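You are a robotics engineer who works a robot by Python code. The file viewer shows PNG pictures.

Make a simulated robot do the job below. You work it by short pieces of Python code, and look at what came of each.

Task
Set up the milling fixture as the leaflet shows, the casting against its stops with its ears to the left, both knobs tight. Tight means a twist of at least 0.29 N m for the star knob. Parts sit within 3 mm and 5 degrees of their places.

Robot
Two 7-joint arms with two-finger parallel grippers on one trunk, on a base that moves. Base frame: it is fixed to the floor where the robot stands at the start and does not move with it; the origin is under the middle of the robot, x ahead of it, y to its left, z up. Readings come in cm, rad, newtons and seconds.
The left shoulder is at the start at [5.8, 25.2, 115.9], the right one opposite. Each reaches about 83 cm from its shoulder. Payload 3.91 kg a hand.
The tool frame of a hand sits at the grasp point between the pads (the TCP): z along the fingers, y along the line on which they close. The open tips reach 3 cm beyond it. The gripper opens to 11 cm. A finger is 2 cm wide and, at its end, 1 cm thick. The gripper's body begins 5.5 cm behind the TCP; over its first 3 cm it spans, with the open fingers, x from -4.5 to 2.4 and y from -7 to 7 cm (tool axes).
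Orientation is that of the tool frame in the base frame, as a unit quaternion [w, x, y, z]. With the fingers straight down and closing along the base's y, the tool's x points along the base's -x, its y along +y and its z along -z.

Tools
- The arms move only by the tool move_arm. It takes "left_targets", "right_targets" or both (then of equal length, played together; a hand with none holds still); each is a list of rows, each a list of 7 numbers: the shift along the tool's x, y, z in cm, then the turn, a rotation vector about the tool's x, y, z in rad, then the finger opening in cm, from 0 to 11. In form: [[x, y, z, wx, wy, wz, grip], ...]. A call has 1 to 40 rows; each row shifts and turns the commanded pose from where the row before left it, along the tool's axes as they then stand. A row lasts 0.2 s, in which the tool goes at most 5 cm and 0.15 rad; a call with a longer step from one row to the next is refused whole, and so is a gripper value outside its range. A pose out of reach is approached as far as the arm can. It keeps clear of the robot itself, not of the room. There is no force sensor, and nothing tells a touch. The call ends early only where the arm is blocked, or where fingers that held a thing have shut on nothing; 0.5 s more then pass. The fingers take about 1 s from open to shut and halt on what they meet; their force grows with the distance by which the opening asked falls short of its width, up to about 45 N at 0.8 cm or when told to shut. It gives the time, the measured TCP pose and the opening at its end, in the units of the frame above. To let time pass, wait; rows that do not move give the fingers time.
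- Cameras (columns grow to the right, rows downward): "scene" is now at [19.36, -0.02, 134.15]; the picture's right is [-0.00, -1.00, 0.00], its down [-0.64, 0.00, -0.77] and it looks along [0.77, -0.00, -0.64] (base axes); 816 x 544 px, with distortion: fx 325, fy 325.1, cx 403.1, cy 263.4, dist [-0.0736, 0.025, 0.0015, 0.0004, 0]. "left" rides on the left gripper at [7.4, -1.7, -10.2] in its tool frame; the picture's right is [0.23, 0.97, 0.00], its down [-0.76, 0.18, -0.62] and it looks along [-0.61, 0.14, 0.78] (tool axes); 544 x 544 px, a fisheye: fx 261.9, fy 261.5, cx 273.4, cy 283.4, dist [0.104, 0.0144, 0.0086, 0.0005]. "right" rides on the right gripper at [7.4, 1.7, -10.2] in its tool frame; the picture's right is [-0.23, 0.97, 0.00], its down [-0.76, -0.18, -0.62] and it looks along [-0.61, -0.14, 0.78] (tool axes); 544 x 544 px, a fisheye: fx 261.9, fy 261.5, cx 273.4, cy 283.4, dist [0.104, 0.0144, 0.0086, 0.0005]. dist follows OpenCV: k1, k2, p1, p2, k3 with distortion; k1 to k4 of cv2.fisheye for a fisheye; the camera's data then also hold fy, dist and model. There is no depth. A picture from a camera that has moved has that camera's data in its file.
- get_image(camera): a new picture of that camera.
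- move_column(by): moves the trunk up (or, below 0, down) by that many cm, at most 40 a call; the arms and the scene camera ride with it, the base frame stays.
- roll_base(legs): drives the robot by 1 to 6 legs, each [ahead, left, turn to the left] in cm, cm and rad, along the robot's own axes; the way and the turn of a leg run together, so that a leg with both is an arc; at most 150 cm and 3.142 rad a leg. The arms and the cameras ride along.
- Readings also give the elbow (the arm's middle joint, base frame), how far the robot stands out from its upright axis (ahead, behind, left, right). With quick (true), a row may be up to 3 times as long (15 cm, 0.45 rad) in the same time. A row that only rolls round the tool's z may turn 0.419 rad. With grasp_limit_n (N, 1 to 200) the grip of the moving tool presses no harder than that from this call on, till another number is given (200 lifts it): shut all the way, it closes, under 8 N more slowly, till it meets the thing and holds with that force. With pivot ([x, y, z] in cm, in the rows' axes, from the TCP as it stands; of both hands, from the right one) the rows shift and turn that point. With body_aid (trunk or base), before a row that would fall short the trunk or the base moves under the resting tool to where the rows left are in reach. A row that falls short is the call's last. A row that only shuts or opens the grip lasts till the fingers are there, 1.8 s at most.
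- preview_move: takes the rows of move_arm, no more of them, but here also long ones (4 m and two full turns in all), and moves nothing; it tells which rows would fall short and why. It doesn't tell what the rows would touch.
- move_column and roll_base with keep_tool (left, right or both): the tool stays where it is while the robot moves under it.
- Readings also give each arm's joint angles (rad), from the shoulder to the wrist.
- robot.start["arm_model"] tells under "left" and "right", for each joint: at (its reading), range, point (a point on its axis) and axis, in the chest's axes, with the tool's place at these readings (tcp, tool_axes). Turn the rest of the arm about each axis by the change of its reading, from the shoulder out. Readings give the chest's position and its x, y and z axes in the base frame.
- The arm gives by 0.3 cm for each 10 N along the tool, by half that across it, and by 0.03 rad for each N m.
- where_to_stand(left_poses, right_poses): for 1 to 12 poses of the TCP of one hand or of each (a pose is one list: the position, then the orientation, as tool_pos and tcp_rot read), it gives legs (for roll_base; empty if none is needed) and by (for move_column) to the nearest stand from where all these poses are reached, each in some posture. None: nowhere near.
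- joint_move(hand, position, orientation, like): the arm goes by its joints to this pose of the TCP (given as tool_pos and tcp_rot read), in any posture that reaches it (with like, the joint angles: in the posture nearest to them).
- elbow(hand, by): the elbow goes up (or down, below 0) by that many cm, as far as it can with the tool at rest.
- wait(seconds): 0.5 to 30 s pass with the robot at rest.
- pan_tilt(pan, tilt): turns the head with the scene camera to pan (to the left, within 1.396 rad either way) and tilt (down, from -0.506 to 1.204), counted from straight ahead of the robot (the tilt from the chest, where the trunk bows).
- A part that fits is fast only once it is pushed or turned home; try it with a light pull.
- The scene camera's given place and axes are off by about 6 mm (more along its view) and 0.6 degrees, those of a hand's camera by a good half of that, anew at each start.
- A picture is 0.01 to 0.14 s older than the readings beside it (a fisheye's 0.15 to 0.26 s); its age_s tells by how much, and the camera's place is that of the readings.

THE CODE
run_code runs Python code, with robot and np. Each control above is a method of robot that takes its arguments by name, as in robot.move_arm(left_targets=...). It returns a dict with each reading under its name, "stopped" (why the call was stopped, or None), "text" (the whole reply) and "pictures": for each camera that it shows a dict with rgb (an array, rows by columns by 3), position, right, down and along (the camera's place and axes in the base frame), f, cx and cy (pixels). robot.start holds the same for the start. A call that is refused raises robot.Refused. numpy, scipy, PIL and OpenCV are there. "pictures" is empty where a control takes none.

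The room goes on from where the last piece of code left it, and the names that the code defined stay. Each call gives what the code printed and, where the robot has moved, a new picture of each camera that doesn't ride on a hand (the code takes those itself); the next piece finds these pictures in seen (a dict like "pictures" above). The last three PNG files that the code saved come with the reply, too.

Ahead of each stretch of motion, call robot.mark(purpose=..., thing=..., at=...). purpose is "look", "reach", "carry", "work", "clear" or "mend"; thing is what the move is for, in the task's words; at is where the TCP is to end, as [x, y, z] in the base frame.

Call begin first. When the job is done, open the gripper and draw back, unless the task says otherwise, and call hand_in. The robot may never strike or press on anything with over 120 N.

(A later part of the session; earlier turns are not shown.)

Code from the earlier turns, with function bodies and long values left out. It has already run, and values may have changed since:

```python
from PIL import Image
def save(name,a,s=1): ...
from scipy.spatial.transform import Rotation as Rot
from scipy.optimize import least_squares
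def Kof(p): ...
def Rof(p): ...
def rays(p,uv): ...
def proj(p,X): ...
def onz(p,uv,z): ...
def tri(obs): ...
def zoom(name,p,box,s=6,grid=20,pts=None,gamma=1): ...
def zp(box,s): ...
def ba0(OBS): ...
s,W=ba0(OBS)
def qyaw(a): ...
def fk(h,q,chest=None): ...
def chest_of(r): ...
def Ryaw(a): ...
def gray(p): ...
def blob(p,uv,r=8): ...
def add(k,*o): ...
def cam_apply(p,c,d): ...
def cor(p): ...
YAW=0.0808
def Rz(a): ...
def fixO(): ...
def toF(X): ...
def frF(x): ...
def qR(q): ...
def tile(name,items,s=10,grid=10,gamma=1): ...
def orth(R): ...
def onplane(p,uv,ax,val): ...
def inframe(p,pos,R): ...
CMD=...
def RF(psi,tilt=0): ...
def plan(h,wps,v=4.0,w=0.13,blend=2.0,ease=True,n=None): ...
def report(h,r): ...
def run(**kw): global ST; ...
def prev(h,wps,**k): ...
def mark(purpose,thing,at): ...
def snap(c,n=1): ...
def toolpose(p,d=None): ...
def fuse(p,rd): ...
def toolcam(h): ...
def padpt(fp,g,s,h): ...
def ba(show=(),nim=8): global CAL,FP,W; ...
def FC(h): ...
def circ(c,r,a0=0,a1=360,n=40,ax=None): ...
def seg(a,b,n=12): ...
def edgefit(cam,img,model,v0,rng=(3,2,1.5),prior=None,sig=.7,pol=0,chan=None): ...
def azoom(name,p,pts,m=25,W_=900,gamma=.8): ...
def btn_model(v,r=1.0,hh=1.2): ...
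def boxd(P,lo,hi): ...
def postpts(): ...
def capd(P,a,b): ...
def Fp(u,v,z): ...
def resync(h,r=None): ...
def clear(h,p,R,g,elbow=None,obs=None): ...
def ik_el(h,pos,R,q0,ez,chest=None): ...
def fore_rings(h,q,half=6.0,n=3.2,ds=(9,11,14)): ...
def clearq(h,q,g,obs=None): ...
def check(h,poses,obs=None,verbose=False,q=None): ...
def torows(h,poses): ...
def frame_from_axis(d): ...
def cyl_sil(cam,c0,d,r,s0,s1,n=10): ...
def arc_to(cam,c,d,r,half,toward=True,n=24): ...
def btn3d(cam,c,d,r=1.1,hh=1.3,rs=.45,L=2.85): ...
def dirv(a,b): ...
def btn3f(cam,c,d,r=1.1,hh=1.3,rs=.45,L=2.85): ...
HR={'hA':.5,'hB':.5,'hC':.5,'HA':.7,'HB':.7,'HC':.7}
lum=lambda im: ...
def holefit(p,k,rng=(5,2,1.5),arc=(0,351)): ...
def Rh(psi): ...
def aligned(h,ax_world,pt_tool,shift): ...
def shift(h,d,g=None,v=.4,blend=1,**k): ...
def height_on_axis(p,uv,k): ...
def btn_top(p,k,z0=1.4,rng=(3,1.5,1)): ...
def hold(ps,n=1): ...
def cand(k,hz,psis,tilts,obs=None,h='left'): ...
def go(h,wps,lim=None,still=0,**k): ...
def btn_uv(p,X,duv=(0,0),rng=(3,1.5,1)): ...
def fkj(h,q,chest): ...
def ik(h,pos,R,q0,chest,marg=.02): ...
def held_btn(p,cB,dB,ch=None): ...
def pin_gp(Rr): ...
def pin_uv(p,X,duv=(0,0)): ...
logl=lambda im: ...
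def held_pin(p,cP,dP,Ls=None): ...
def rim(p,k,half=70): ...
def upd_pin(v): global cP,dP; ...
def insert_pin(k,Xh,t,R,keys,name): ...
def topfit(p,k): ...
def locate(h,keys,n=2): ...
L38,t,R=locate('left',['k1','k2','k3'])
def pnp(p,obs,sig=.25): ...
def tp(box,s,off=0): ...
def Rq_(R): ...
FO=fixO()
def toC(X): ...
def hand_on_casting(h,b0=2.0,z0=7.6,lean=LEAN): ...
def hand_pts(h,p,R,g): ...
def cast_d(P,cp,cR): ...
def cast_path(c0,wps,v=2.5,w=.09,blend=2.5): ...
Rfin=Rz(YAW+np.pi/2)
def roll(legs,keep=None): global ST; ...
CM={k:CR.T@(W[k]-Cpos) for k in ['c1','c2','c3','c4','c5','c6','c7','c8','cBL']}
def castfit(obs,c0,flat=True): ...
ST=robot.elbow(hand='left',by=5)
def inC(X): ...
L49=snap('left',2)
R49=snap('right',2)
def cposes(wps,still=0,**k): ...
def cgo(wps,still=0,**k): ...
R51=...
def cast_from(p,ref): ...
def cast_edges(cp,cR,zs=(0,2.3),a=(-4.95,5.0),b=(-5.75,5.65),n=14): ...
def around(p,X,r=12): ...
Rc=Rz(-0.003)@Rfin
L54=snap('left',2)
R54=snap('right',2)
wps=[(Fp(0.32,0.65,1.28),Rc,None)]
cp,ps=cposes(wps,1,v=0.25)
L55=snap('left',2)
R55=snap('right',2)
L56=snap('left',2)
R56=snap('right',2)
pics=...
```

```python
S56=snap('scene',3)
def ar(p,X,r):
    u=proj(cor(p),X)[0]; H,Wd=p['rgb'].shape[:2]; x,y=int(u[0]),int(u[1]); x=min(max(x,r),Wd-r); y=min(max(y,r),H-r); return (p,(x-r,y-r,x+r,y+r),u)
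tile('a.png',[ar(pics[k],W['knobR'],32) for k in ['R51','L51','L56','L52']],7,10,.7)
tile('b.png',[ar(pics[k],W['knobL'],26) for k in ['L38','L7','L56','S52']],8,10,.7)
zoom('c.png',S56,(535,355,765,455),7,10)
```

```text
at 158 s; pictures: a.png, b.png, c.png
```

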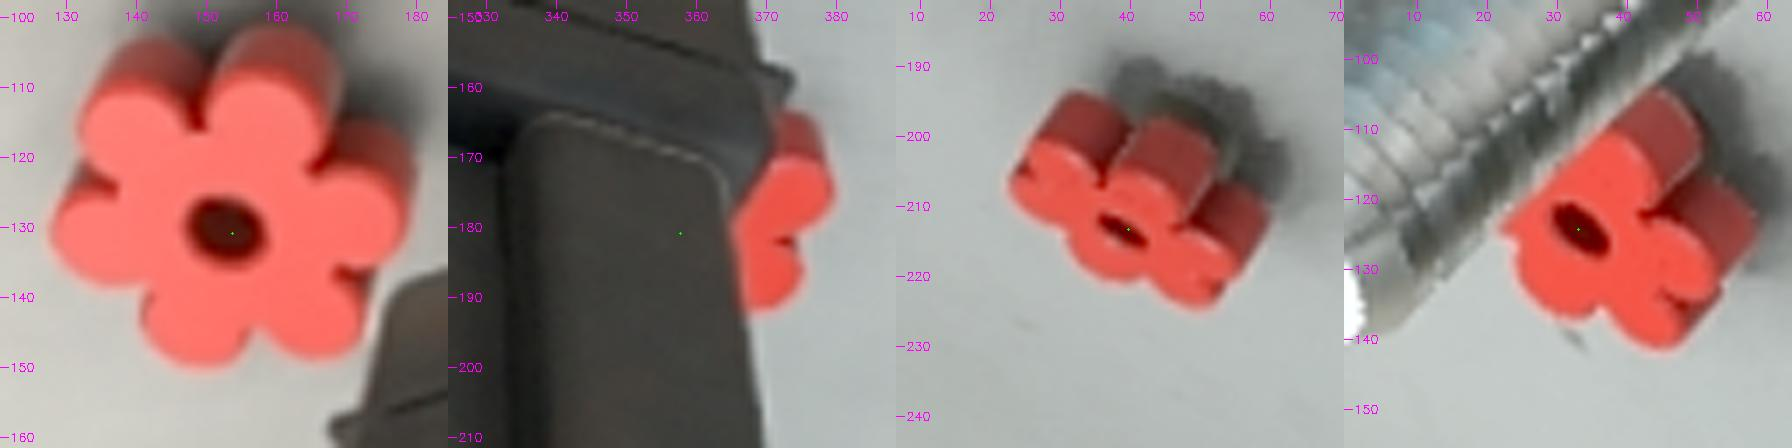

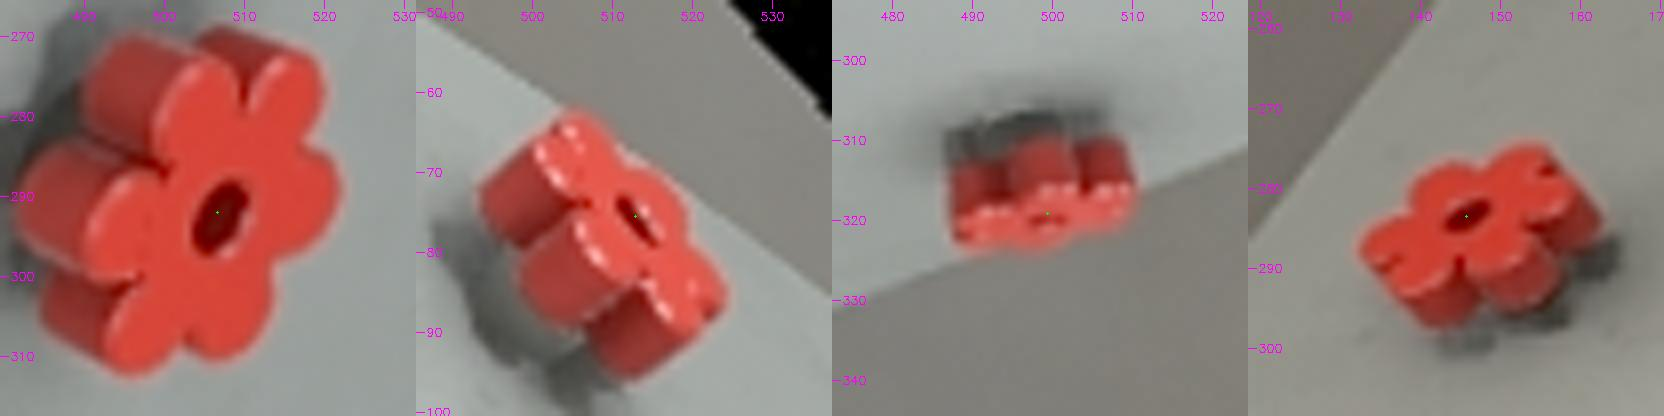

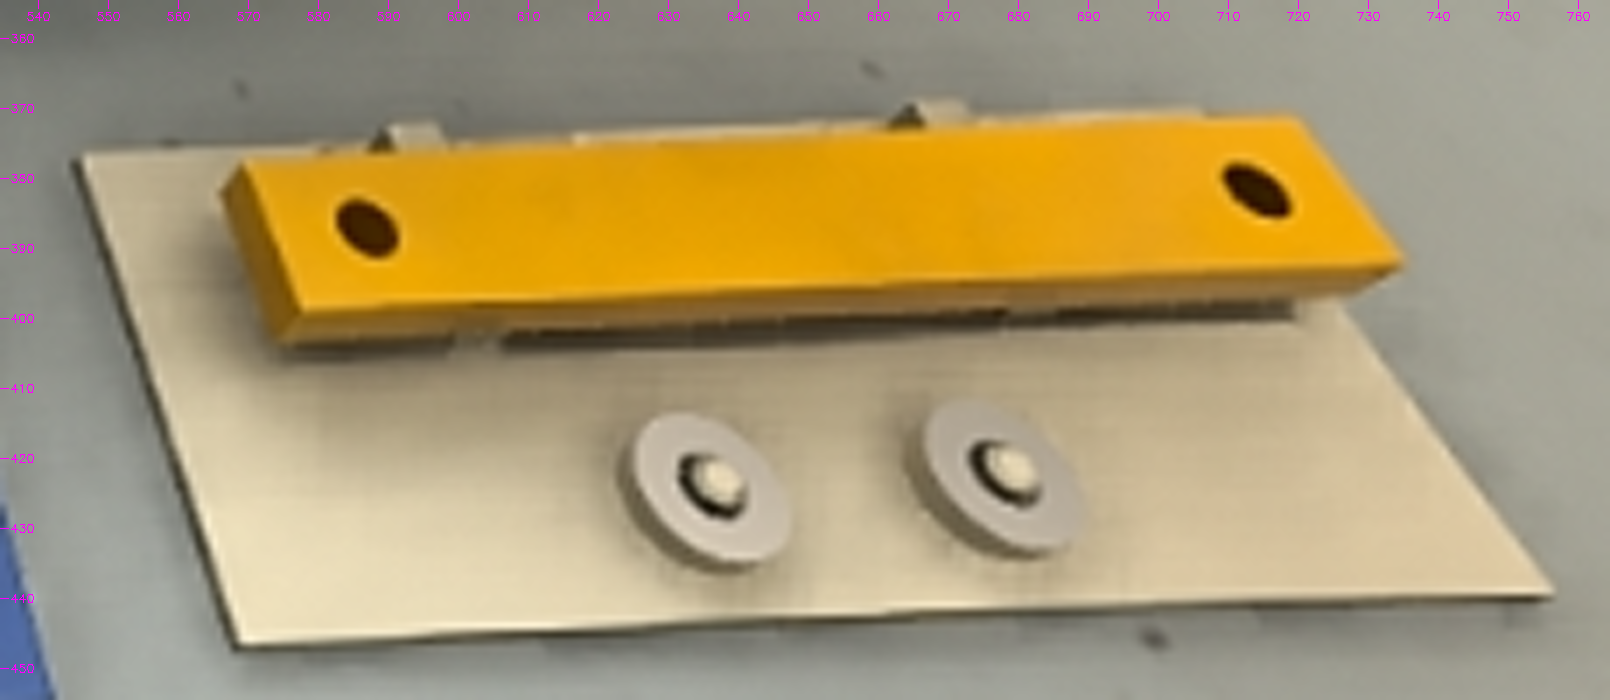

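```python
def lobes(p,uv,z):
    P=np.array([toF(onz(cor(p),u,z)[0]) for u in uv]); c=P.mean(0); d=P-c; a=np.arctan2(d[:,1],d[:,0]); print(np.round(c,2),np.round(np.hypot(d[:,0],d[:,1]),2),np.round(np.degrees(a)%60,1))
lobes(R51,[(148.5,116),(164.3,122.5),(168,136),(156.5,144),(142,138),(137.3,124.5)],W['knobR'][2])
lobes(L38,[(510,279.5),(517.5,283.5),(513,298),(503,305),(497,300),(500.5,288)],W['knobL'][2])
def knob_model(v,z,span=80):
    x,y,ph,rc,rl=v; out=[]
    for k in range(6):
        a=ph+k*np.pi/3; t=a+np.radians(np.linspace(-span,span,15)); out.append(np.c_[x+rc*np.cos(a)+rl*np.cos(t),y+rc*np.sin(a)+rl*np.sin(t),np.full(15,z)])
    return out
print([np.round(toF(onz(cor(S56),u,W['barL'][2])[0]),2) for u in [(569.5,377.3),(577.5,399),(735.5,392),(720,371.3),(587,387.2),(714,381.8)]])
print(np.round(proj(cor(S56),np.array([W[k] for k in ['barL','barR','tFL','tFR','tBL','w1','w2']])),1))
```

```text
[ 13.84 -29.04  -0.83] [1.51 1.46 1.52 1.54 1.45 1.51] [44.5 42.9 43.9 43.1 43.1 42.6]
[19.4  51.38 -0.68] [1.45 1.67 1.46 1.45 1.51 1.35] [20.3 23.  19.  14.9 19.8 24.1]
[array([ -1.3 , -22.22,  -0.09]), array([ -4.49, -22.19,  -0.09]), array([ -4.41, -45.25,  -0.09]), array([ -1.31, -45.28,  -0.09]), array([ -2.88, -24.2 ,  -0.09]), array([ -2.86, -43.24,  -0.09])]
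[[586.9 387.3]
 [713.8 381.9]
 [568.5 446.6]
 [755.8 439.1]
 [545.8 376.7]
 [636.1 423.9]
 [678.2 422. ]]
at 158 s; pictures: none, as the robot has not moved
```

```python
Cfin=(Fp(0.4,0.25,1.55),Rfin)
def castclear(h,poses):
    o=[]
    for p,R,g in poses:
        hp=hand_pts(h,g) if hand_pts.__code__.co_argcount>=2 else None
        o.append(min(cast_d(p+v@R.T,*Cfin).min() for v in hp.values()))
    return np.round(o,1)
BC=(W['barL']+W['barR'])/2; print(toF(BC))
pl=plan('left',[(Fp(-8.8,0.45,14.5),RF(0,10),10.6),(Fp(-9.5,7,21),RF(0,0),10.6)],v=2.0)
pr=plan('right',[(Fp(7.6,0.55,19.8),RF(-180,25),10.6,3),(Fp(7.5,-7,23),RF(-165,14),9),(Fp(0,-29,15),RF(-105,2),6),(Fp(-2.9,-33.2,6),RF(-90,0),5.2)])
check('left',pl);check('right',pr,verbose=True)
try: print(castclear('left',pl),castclear('right',pr))
except Exception as e: print(e)
```

```text
[ -2.877 -33.69   -0.093]
11 rows; min clear {'body': 3.2, 'bump': 7.2, 'fing': 1.3, 'cam': 13.0, 'brk': 12.0, 'disc': 8.6, 'wrist': 11.9, 'fore': 11.7} ikerr 0.0 q [ 2.62  0.41 -1.69  2.2   2.12 -1.36  1.69] elbow [ 52.  31. 134.]
[ 3.9  0.6 12. ] [ 2.31  0.17 -1.93  1.45 -0.81  1.5   1.12] 0.0 [ 63. -32. 125.] ('fing', 1.5) 10.0
[ 4.8  0.6 13.8] [ 2.33  0.16 -1.92  1.4  -0.79  1.55  1.1 ] 0.0 [ 63. -32. 126.] ('fing', 2.2) 11.6
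[ 6.   0.6 16.5] [ 2.35  0.14 -1.9   1.32 -0.77  1.62  1.07] 0.0 [ 63. -31. 127.] ('fing', 3.3) 13.6
[ 7.1  0.1 18.9] [ 2.38  0.14 -1.88  1.26 -0.76  1.68  1.03] 0.0 [ 62. -31. 128.] ('fing', 4.8) 15.5
[ 7.5 -1.7 20.7] [ 2.42  0.18 -1.87  1.29 -0.79  1.7   0.97] 0.0 [ 62. -33. 129.] ('fing', 5.6) 17.1
[ 7.5 -4.5 21.9] [ 2.47  0.26 -1.87  1.39 -0.85  1.69  0.89] 0.0 [ 61. -35. 130.] ('fing', 6.1) 18.3
[ 7.2 -7.3 22.4] [ 2.49  0.34 -1.86  1.5  -0.91  1.68  0.79] 0.0 [ 61. -38. 131.] ('fing', 5.7) 18.7
[  6.5 -10.   21.9] [ 2.5   0.43 -1.85  1.61 -0.97  1.67  0.69] 0.0 [ 60. -41. 131.] ('fing', 3.9) 18.3
[  5.6 -12.6  21. ] [ 2.5   0.52 -1.85  1.71 -1.02  1.65  0.59] 0.0 [ 59. -44. 130.] ('fing', 1.4) 17.9
[  4.7 -15.2  20. ] [ 2.49  0.61 -1.85  1.81 -1.08  1.64  0.47] 0.0 [ 58. -47. 129.] ('fing', 1.2) 18.1
[  3.8 -17.8  19.1] [ 2.49  0.71 -1.85  1.89 -1.13  1.63  0.35] 0.0 [ 57. -50. 128.] ('fing', 3.3) 17.6
[  2.9 -20.4  18.1] [ 2.48  0.81 -1.85  1.97 -1.18  1.62  0.22] 0.0 [ 56. -52. 127.] ('fing', 6.2) 17.5
[  2.  -23.   17.2] [ 2.48  0.9  -1.86  2.05 -1.24  1.62  0.07] 0.0 [ 54. -55. 126.] ('body', 9.2) 17.8
[  1.2 -25.6  16.2] [ 2.47  1.01 -1.86  2.11 -1.29  1.61 -0.08] 0.0 [ 52. -57. 125.] ('cam', 10.1) 18.6
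[  0.2 -28.1  14.9] [ 2.46  1.11 -1.87  2.16 -1.34  1.6  -0.25] 0.0 [ 49. -59. 123.] ('cam', 9.9) 19.5
[ -0.8 -30.1  12.6] [ 2.43  1.2  -1.9   2.21 -1.41  1.57 -0.39] 0.0 [ 47. -61. 121.] ('cam', 10.1) 19.8
[ -1.8 -31.7   9.3] [ 2.37  1.28 -1.94  2.25 -1.5   1.51 -0.53] 0.0 [ 46. -62. 120.] ('cam', 11.0) 19.8
[ -2.6 -32.8   6.9] [ 2.33  1.33 -1.97  2.26 -1.56  1.47 -0.63] 0.0 [ 44. -63. 119.] ('cam', 11.8) 20.1
[ -2.9 -33.2   6. ] [ 2.32  1.35 -1.98  2.27 -1.58  1.45 -0.66] 0.0 [ 44. -63. 118.] ('cam', 12.1) 20.3
19 rows; min clear {'body': 4.1, 'bump': 7.5, 'fing': 1.2, 'cam': 9.9, 'brk': 12.7, 'disc': 9.4, 'wrist': 12.8, 'fore': 10.0} ikerr 0.0 q [ 2.32  1.35 -1.98  2.27 -1.58  1.45 -0.66] elbow [ 44. -63. 118.]
hand_pts() missing 2 required positional arguments: 'R' and 'g'
at 158 s; pictures: none, as the robot has not moved
```

```python
def castclear(h,poses): return np.round([cast_d(hand_pts(h,p,R,g),*Cfin).min() for p,R,g in poses],1)
pr=plan('right',[(Fp(8,0.55,20.3),RF(-180,25),10.6,3),(Fp(8.3,-6,23.3),RF(-170,16),8),(Fp(7,-17,22),RF(-145,8),5.5),(Fp(-1,-30.5,13),RF(-102,1),5.2),(Fp(-2.9,-33.4,7),RF(-90,0),5.2)],w=.14)
pl=plan('left',[(Fp(-9.2,0.45,14.5),RF(0,10),10.6),(Fp(-10,2,17.5),RF(0,5),10),(Fp(-10,7.2,21),RF(0,0),8)],v=1.3,n=len(pr))
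check('left',pl);check('right',pr); print(castclear('left',pl),castclear('right',pr))
print([min(clear('right',*x).values()) for x in pr])
r=robot.preview_move(left_targets=torows('left',pl),right_targets=torows('right',pr)); print(r['text'])
```

```text
18 rows; min clear {'body': 3.1, 'bump': 7.1, 'fing': 1.2, 'cam': 12.8, 'brk': 11.9, 'disc': 8.5, 'wrist': 11.8, 'fore': 11.5} ikerr 0.0 q [ 2.62  0.41 -1.68  2.22  2.12 -1.36  1.7 ] elbow [ 52.  31. 134.]
18 rows; min clear {'body': 4.1, 'bump': 7.5, 'fing': 1.5, 'cam': 10.2, 'brk': 12.7, 'disc': 9.4, 'wrist': 12.8, 'fore': 10.0} ikerr 0.0 q [ 2.35  1.36 -1.98  2.27 -1.56  1.48 -0.67] elbow [ 43. -63. 118.]
[0.3 0.6 0.6 0.8 0.9 1.2 2.  2.8 3.3 3.8 4.3 4.8 5.3 4.7 4.4 4.4 4.5 4.6] [ 0.5  0.5  0.7  1.1  2.9  4.6  6.7  6.8  8.5 10.7 12.9 15.4 16.1 16.4 17.2 17.9 18.5 18.9]
[1.5, 2.2, 3.4, 5.0, 6.0, 6.8, 6.4, 4.7, 4.0, 5.5, 7.0, 9.0, 11.0, 10.2, 10.2, 11.3, 12.2, 12.4]
every row is in reach
at 158 s; pictures: scene
```

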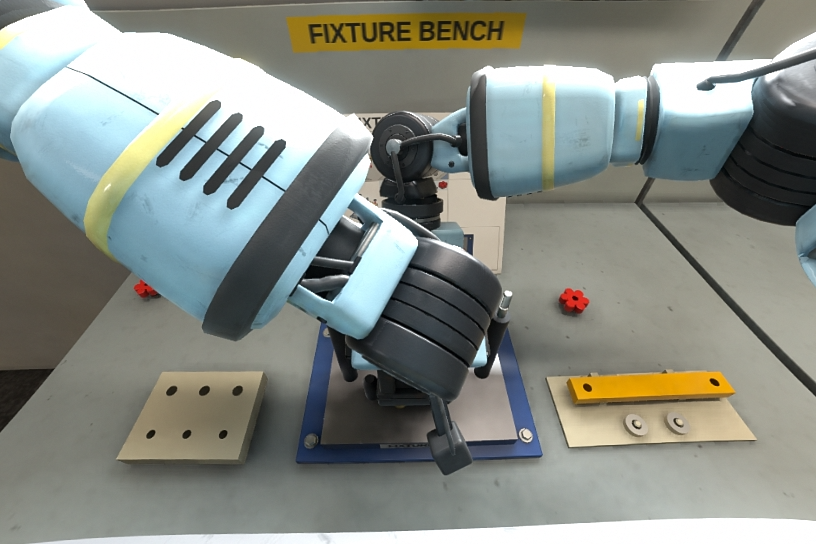

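```python
pl=plan('left',[(Fp(-9.4,0.45,14.8),RF(0,10),10.6)],v=1.8)
pr=plan('right',[(Fp(8,0.55,20.5),RF(-180,25),10.6)],n=len(pl))
check('left',pl);check('right',pr); print(castclear('left',pl),castclear('right',pr))
mark('clear','casting',pr[-1][0]); run(left=pl,right=pr)
L57=snap('left');R57=snap('right')
pr=plan('right',[(Fp(8.3,-6,23.0),RF(-170,16),8),(Fp(7,-17,22),RF(-145,8),5.5),(Fp(-1,-30.5,13),RF(-102,1),5.2),(Fp(-2.9,-33.4,6.5),RF(-90,0),5.2)],w=.14)
pl=plan('left',[(Fp(-10,7.2,21),RF(0,0),8)],n=len(pr))
a=check('left',pl)[0];b=check('right',pr)[0]; print(castclear('left',pl),castclear('right',pr))
assert min(a,b)>2 and castclear('left',pl).min()>2
mark('reach','clamp bar',pr[-1][0]); run(left=hold(pl,2),right=hold(pr,2))
L58=snap('left',3);R58=snap('right',3);S58=snap('scene',2)
for p in (L58,R58): fuse(p,ST)
Image.fromarray(np.hstack([L58['rgb'],R58['rgb']])).resize((1632,816),Image.LANCZOS).save('c.png')
```

```text
7 rows; min clear {'body': 3.2, 'bump': 7.2, 'fing': 1.2, 'cam': 12.9, 'brk': 11.9, 'disc': 8.6, 'wrist': 11.9, 'fore': 11.6} ikerr 0.0 q [ 2.6   0.13 -1.79  2.19  1.84 -1.2   1.95] elbow [ 54.  22. 135.]
7 rows; min clear {'body': 3.9, 'bump': 7.4, 'fing': 1.4, 'cam': 13.7, 'brk': 12.6, 'disc': 9.2, 'wrist': 12.5, 'fore': 9.8} ikerr 0.0 q [ 2.39  0.1  -1.87  1.17 -0.74  1.73  1.02] elbow [ 62. -30. 128.]
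[0.4 0.6 0.7 0.9 1.8 2.7 3. ] [0.5 0.5 0.5 1.1 1.3 2.2 2.7]
left t 160.6 F [-9.48  0.46 15.12] err [-0.08  0.01  0.32] [-0.001  0.    -0.003] gap 10.59 q [2.604, 0.134, -1.785, 2.19, 1.85, -1.208, 1.95] stop None
right t 160.6 F [ 7.82  0.41 20.56] err [-0.18 -0.14  0.06] [-0.003 -0.001 -0.002] gap 10.61 q [2.386, 0.105, -1.861, 1.182, -0.749, 1.737, 1.035] stop None
  >> ["left joints allow a turn about the tool's z of: [4.887, -1.047]", "right joints allow a turn about the tool's z of: [2.269, -4.189]"]
15 rows; min clear {'body': 8.3, 'bump': 9.7, 'fing': 7.0, 'cam': 18.0, 'brk': 16.3, 'disc': 12.7, 'wrist': 16.2, 'fore': 15.2} ikerr 0.0 q [ 2.62  0.42 -1.69  2.22  2.12 -1.36  1.7 ] elbow [ 52.  31. 134.]
15 rows; min clear {'body': 8.9, 'bump': 13.0, 'fing': 4.0, 'cam': 10.1, 'brk': 13.0, 'disc': 13.9, 'wrist': 17.2, 'fore': 16.9} ikerr 0.0 q [ 2.32  1.36 -1.97  2.27 -1.57  1.47 -0.66] elbow [ 44. -63. 118.]
[3.1 3.1 3.2 3.3 3.6 4.  4.4 4.7 4.3 4.1 4.2 4.3 4.5 4.6 4.6] [ 2.7  3.5  5.5  6.4  7.2  9.2 11.4 13.6 16.1 16.1 16.5 17.3 17.9 18.5 18.8]
left t 164.8 F [-10.02   7.01  21.29] err [-0.02 -0.19  0.29] [-0.002 -0.    -0.001] gap 8.19 q [2.621, 0.417, -1.682, 2.217, 2.128, -1.361, 1.7] stop None
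right t 164.8 F [ -2.96 -33.66   6.82] err [-0.06 -0.26  0.32] [-0.008 -0.    -0.   ] gap 5.16 q [2.302, 1.361, -1.941, 2.269, -1.569, 1.484, -0.67] stop None
  >> ["left joints allow a turn about the tool's z of: [4.887, -1.396]", "right joints allow a turn about the tool's z of: [3.665, -2.269]"]
at 165 s; pictures: scene, c.png
```

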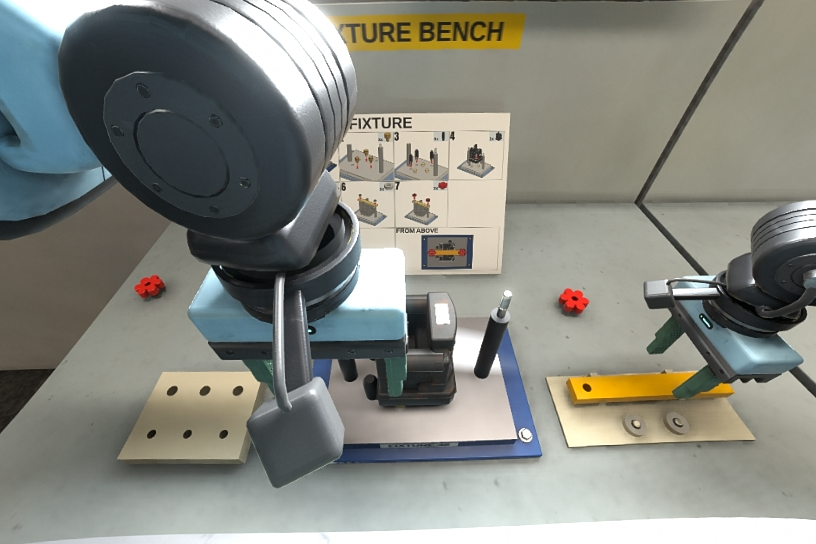

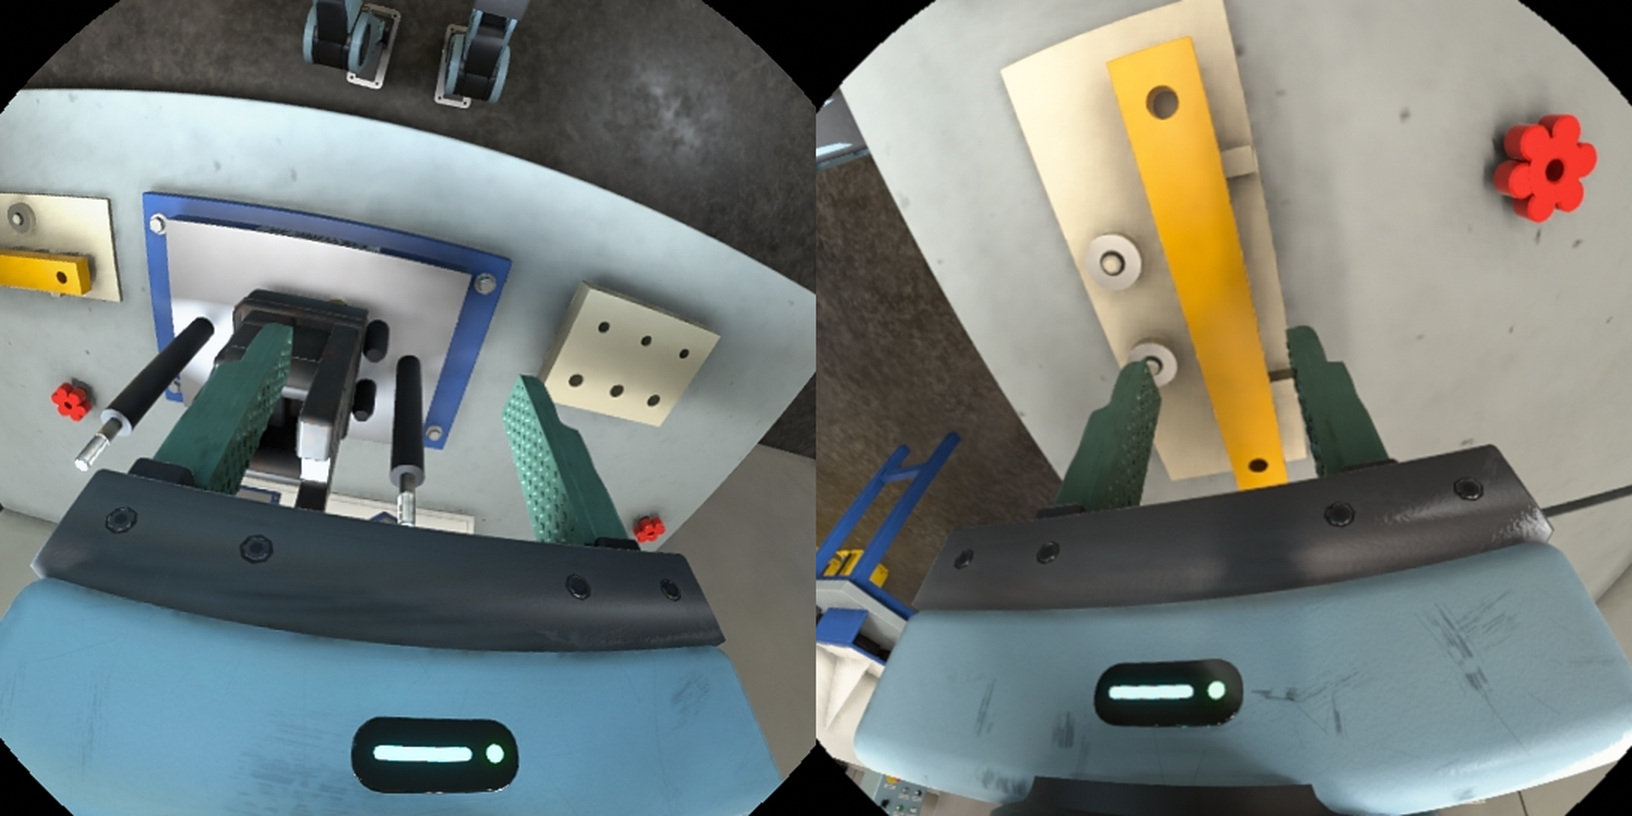

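```python
zoom('a.png',L58,(195,185,295,300),10,10,gamma=.6)
print(toF(cor(L58)['position']))
HR['barL']=HR['barR']=0.63
o=[(k,holefit(R58,k)[0]) for k in ('barL','barR')]
tile('b.png',[around(R58,W[k],10) for k in ['tFL','tFR','w1','w2','knobR','barL','barR']],10,5,1)
print([np.round(proj(cor(R58),W[k])[0],1) for k in ['tFL','tFR','w1','w2','knobR','barL','barR']])
zoom('c.png',S58,(330,110,520,280),7,20)
```

```text
[-17.236   5.592  30.887]
barL r 0.611 e 0.09 duv [-0.8 -1.9]
barR r 0.576 e 0.02 duv [-0.3 -0.1]
[array([123.3,  47.4]), array([237.2, 319.8]), array([197.1, 176. ]), array([223.3, 244.4]), array([490.3, 114. ]), array([231.2,  69.8]), array([294.7, 310.1])]
at 165 s; pictures: a.png, b.png, c.png
```

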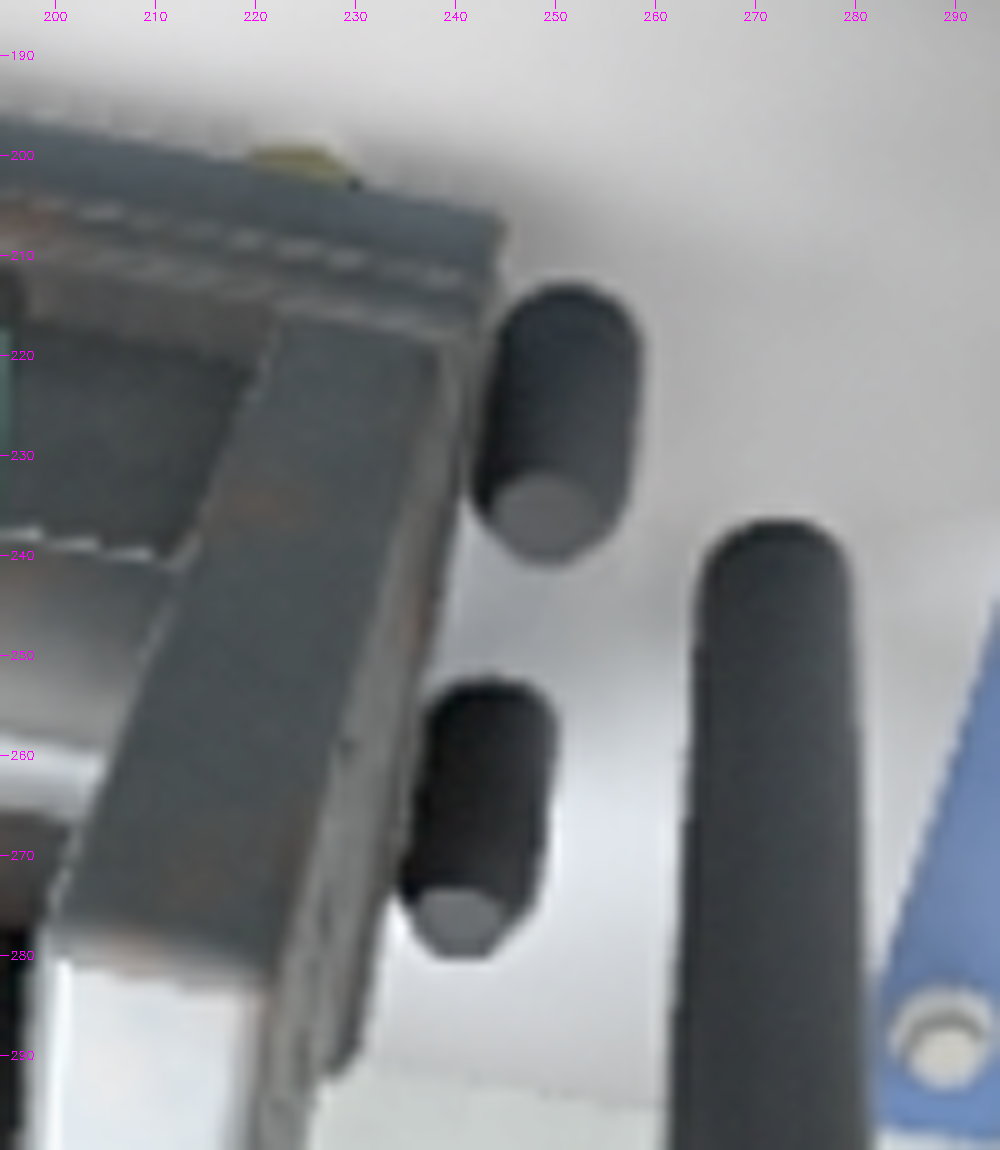

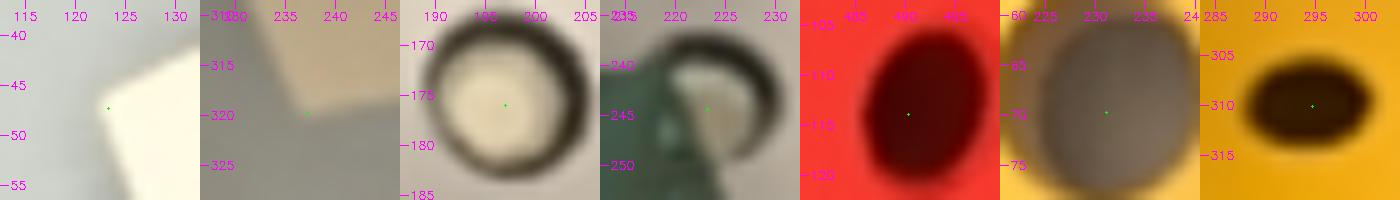

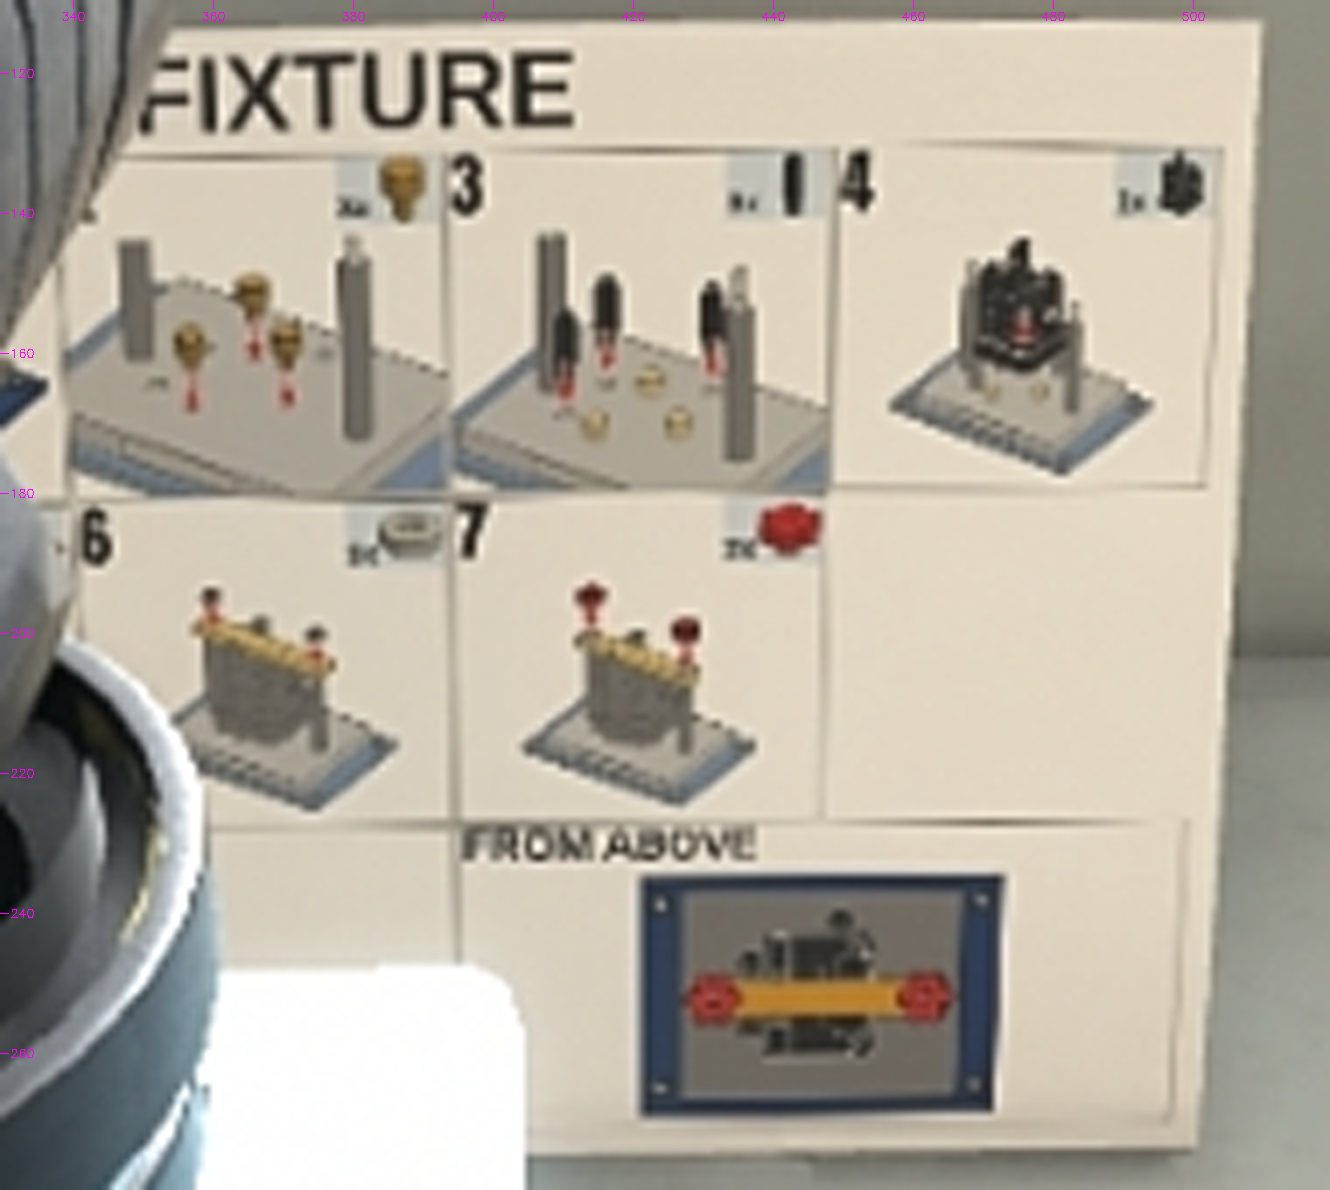

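```python
o2=o+[('tFL',(122.3,46.3)),('tFR',(236.8,320.2)),('w1',(196,175.7))]
pnp(R58,o2,.25); t,R=toolpose(R58); print('act-cmd',(t-CMD['right']['p'])@Rz(YAW),Rot.from_matrix(R@CMD['right']['R'].T).as_rotvec()@Rz(YAW))
zoom('a.png',R58,(170,145,260,275),9,10)
zoom('b.png',L58,(0,120,90,210),12,10)
```

```text
pnp [ 0.015 -0.096 -0.078  0.001 -0.    -0.   ] [-0.   0.4  0.1  0.2 -0.2 -0.1 -0.  -0.2  0.2 -0.3]
act-cmd [-0.036 -0.237  0.227] [-0.004 -0.001  0.002]
at 165 s; pictures: a.png, b.png
```

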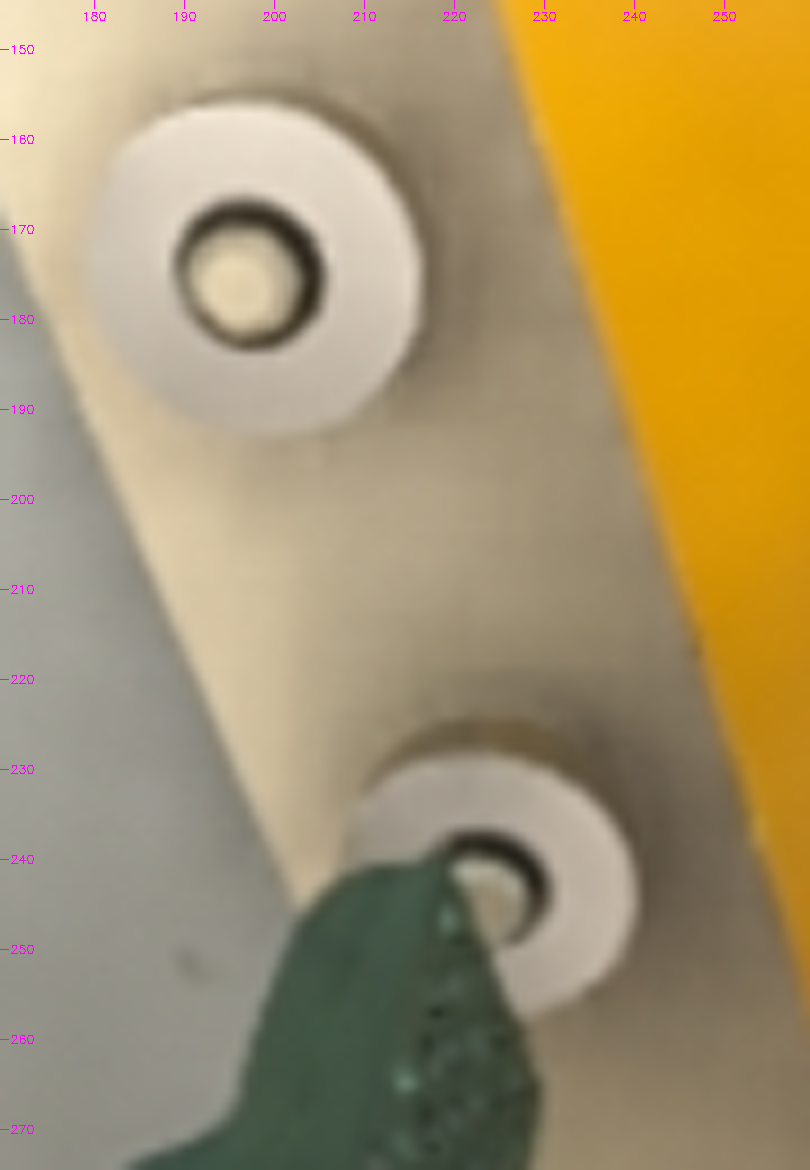

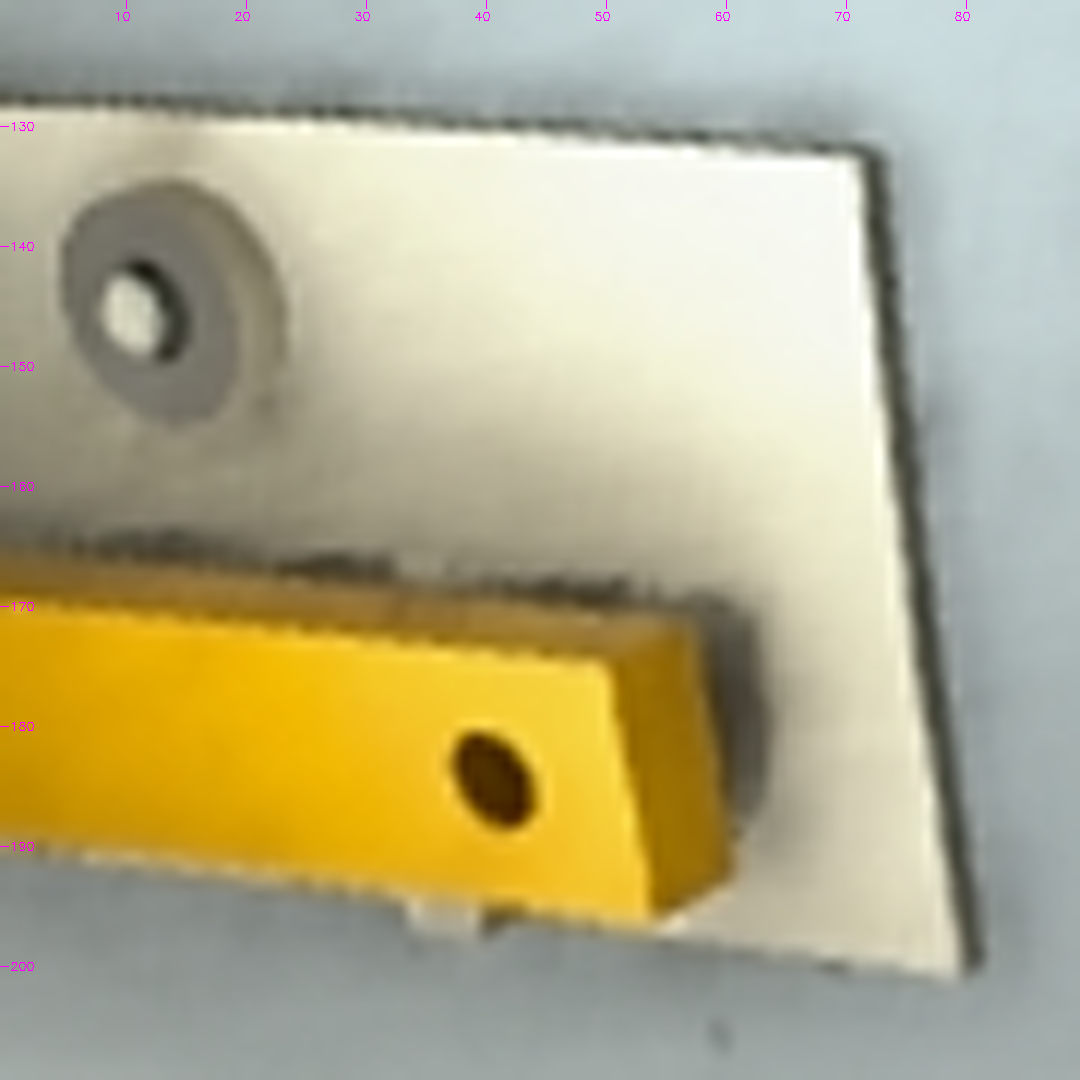

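```python
pnp(L58,[('barL',(40.8,184.6)),('tFL',(71,132.8)),('tBL',(79.3,201)),(W['HA']+[0,0,4.5],(249,236)),(W['HB']+[0,0,4.5],(240.3,276.7))],.3)
def drop(p,a,b,z):
    X=onz(cor(p),a,z)[0]; s=least_squares(lambda d:proj(cor(p),X-[0,0,d[0]])[0]-b,[1.]); return np.round(toF(X),2),s.x,s.fun
print(drop(L58,(50.3,174.7),(57.2,171.2),W['barL'][2]),drop(L58,(53.8,196.6),(60.8,192.5),W['barL'][2]))
print(drop(L58,(19.3,147),(23.3,145),FO[2]-2.1))
X,e=tri([(cor(L58),(12.0,144.9)),(cor(R58),(197.3,175.0)),(cor(S56),(636.3,424))]); print(toF(X),e)
cc=cor(R58)
v,e,pts=edgefit(cc,R58['rgb'],lambda v:[circ(np.r_[v[:2],FO[2]-2.1],v[2],0,351)],np.r_[X[:2],1.4],rng=(2,1.5,1)); print(toF(np.r_[v[:2],0]),v[2],e)
v,e,pts=edgefit(cc,R58['rgb'],lambda v:[circ(np.r_[v[:2],FO[2]-2.1],v[2],0,351)],np.r_[X[:2],.62],rng=(1.5,1),pol=1,chan=lum); print(toF(np.r_[v[:2],0]),v[2],e)
print(FC('right'))
```

```text
pnp [-0.004  0.112  0.035  0.002  0.    -0.001] [-0.2 -0.1  0.1 -0.2  0.3 -0.2 -0.3  0.2  0.3  0.3]
(array([ -4.5 , -22.12,  -0.09]), array([1.492]), array([0.084, 0.178])) (array([ -1.29, -22.26,  -0.09]), array([1.6]), array([-0.023, -0.04 ]))
(array([ -7.34, -28.71,  -2.1 ]), array([0.829]), array([0.205, 0.636]))
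[ -7.522 -30.085  -2.105] [array([-0.2,  0.3]), array([-0.1,  0.5]), array([-0.4,  0.2])]
[ -7.496 -30.047 -89.524] 1.404209792219449 0.08354153607248932
[ -7.521 -30.061 -89.524] 0.6346738929058369 0.08527978691141985
[-0.035  0.008  2.817]
at 165 s; pictures: none, as the robot has not moved
```

```python
def RFv(v): return Rot.from_rotvec(Rz(YAW)@np.array(v,float)).as_matrix()
Rb=RFv([0.004,0.001,-0.001])@RF(-90,0)
pl=plan('left',[(Fp(-8,20,21),RF(-3,0),6.5),(Fp(17,49,11),RF(-10,0),6.5),(Fp(19.35,51.4,6),RF(-10,0),6.5)],v=4.6)
pr=plan('right',[(Fp(-2.84,-33.42,1.05),Rb,5.2)],n=len(pl))
a,e,_=check('left',pl); print(castclear('left',pl))
r=robot.preview_move(left_targets=torows('left',pl),right_targets=torows('right',pr)); print(r['text'])
assert a>3 and 'every row is in reach' in r['text']
mark('reach','clamp bar',pr[-1][0]); run(left=hold(pl,1),right=hold(pr,1))
R59=snap('right',2); fuse(R59,ST)
run(right=[(CMD['right']['p'],Rb,0)]*2)
R60=snap('right',3); fuse(R60,ST); L60=snap('left',3); fuse(L60,ST); S60=snap('scene',3)
Image.fromarray(np.hstack([L60['rgb'],R60['rgb']])).resize((1632,816),Image.LANCZOS).save('c.png')
```

```text
15 rows; min clear {'body': 10.6, 'bump': 11.0, 'fing': 7.2, 'cam': 18.3, 'brk': 17.3, 'disc': 13.8, 'wrist': 18.2, 'fore': 19.5} ikerr 0.0 q [ 2.14  0.88 -1.92  0.99  1.78 -1.42 -0.1 ] elbow [ 48.  44. 119.]
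[ 4.5  4.4  7.2 10.8 14.2 17.4 20.7 23.8 26.9 30.2 33.8 37.4 40.5 42.2 42.8]
every row is in reach
left t 168.2 F [19.16 51.35  6.21] err [-0.19 -0.05  0.21] [-0.006  0.002 -0.002] gap 6.57 q [2.15, 0.89, -1.923, 1.007, 1.782, -1.429, -0.098] stop None
right t 168.2 F [ -2.91 -33.56   1.42] err [-0.07 -0.14  0.37] [-0.003  0.     0.001] gap 5.16 q [2.229, 1.342, -2.04, 2.246, -1.681, 1.347, -0.66] stop None
  >> ["left joints allow a turn about the tool's z of: [2.793, -3.142]", "right joints allow a turn about the tool's z of: [3.665, -2.269]"]
right t 169.2 F [ -2.87 -33.54   1.37] err [-0.03 -0.12  0.32] [-0.003  0.     0.001] gap 3.15 q [2.225, 1.342, -2.04, 2.246, -1.682, 1.346, -0.66] stop None
  >> ["right joints allow a turn about the tool's z of: [3.665, -2.269]"]
at 169 s; pictures: scene, c.png
```

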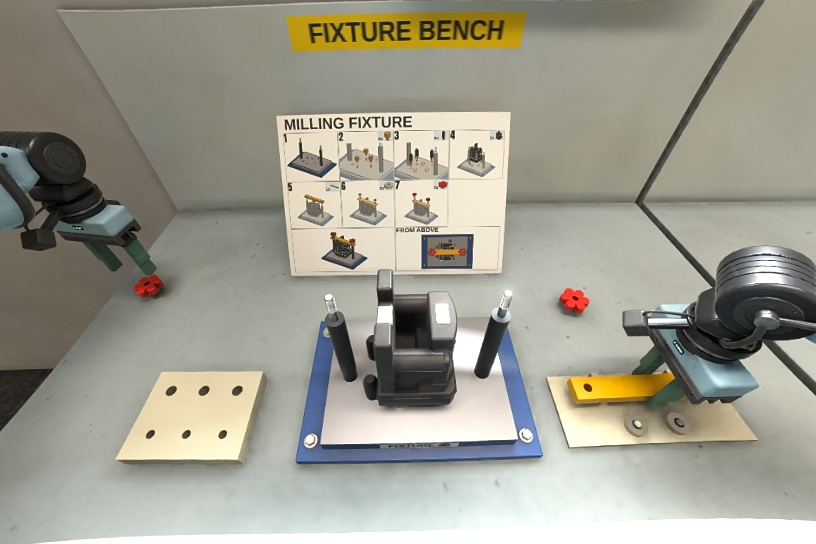

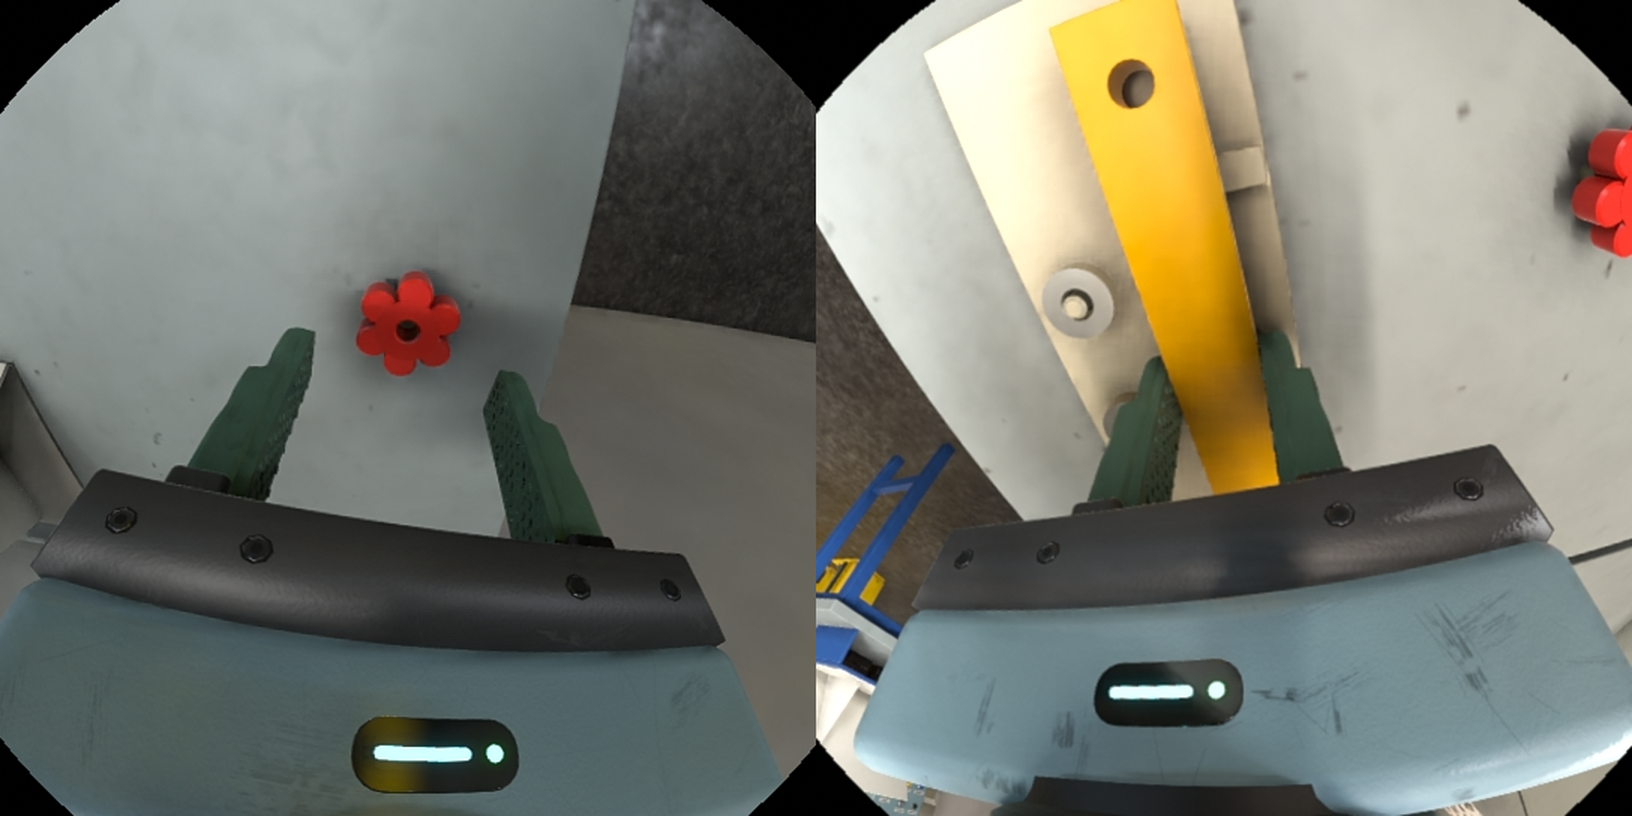

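```python
def bar_model(v,z):
    x,y,a,hw,r=v; c=np.array([x,y,z]); d=np.array([np.cos(a),np.sin(a),0]); n=np.array([-d[1],d[0],0])
    return [circ(c,r,0,351),seg(c+n*hw+d*1.2,c+n*hw-d*7.5,30),seg(c-n*hw+d*1.2,c-n*hw-d*7.5,30),seg(c-n*hw-d*12,c-n*hw-d*15,10)]
tcr=toolcam('right')
for p in (R59,R60):
    X=onz(tcr,(209.7,55.7),1.4)[0]
    v,e,pts=edgefit(tcr,p['rgb'],lambda v:bar_model(v,1.4),np.r_[X[:2],0,1.6,.6],rng=(3,2,1.2)); print(v,e)
zoom('a.png',R60,(130,0,350,340),3,20,pts=pts)
zoom('b.png',S60,(340,260,480,420),7,10,pts=proj(cor(S60),np.array([Cfin[0]+Cfin[1]@CM[k] for k in CM]+[W[k] for k in ('studL','studR')]+[W[k]+[0,0,4.5] for k in ('HA','HB')])),gamma=.7)
```

```text
[ 9.458  0.018 -0.001  1.626  0.608] 0.2286961093656784
[ 9.465  0.024 -0.002  1.623  0.605] 0.17717815941390846
at 169 s; pictures: a.png, b.png
```

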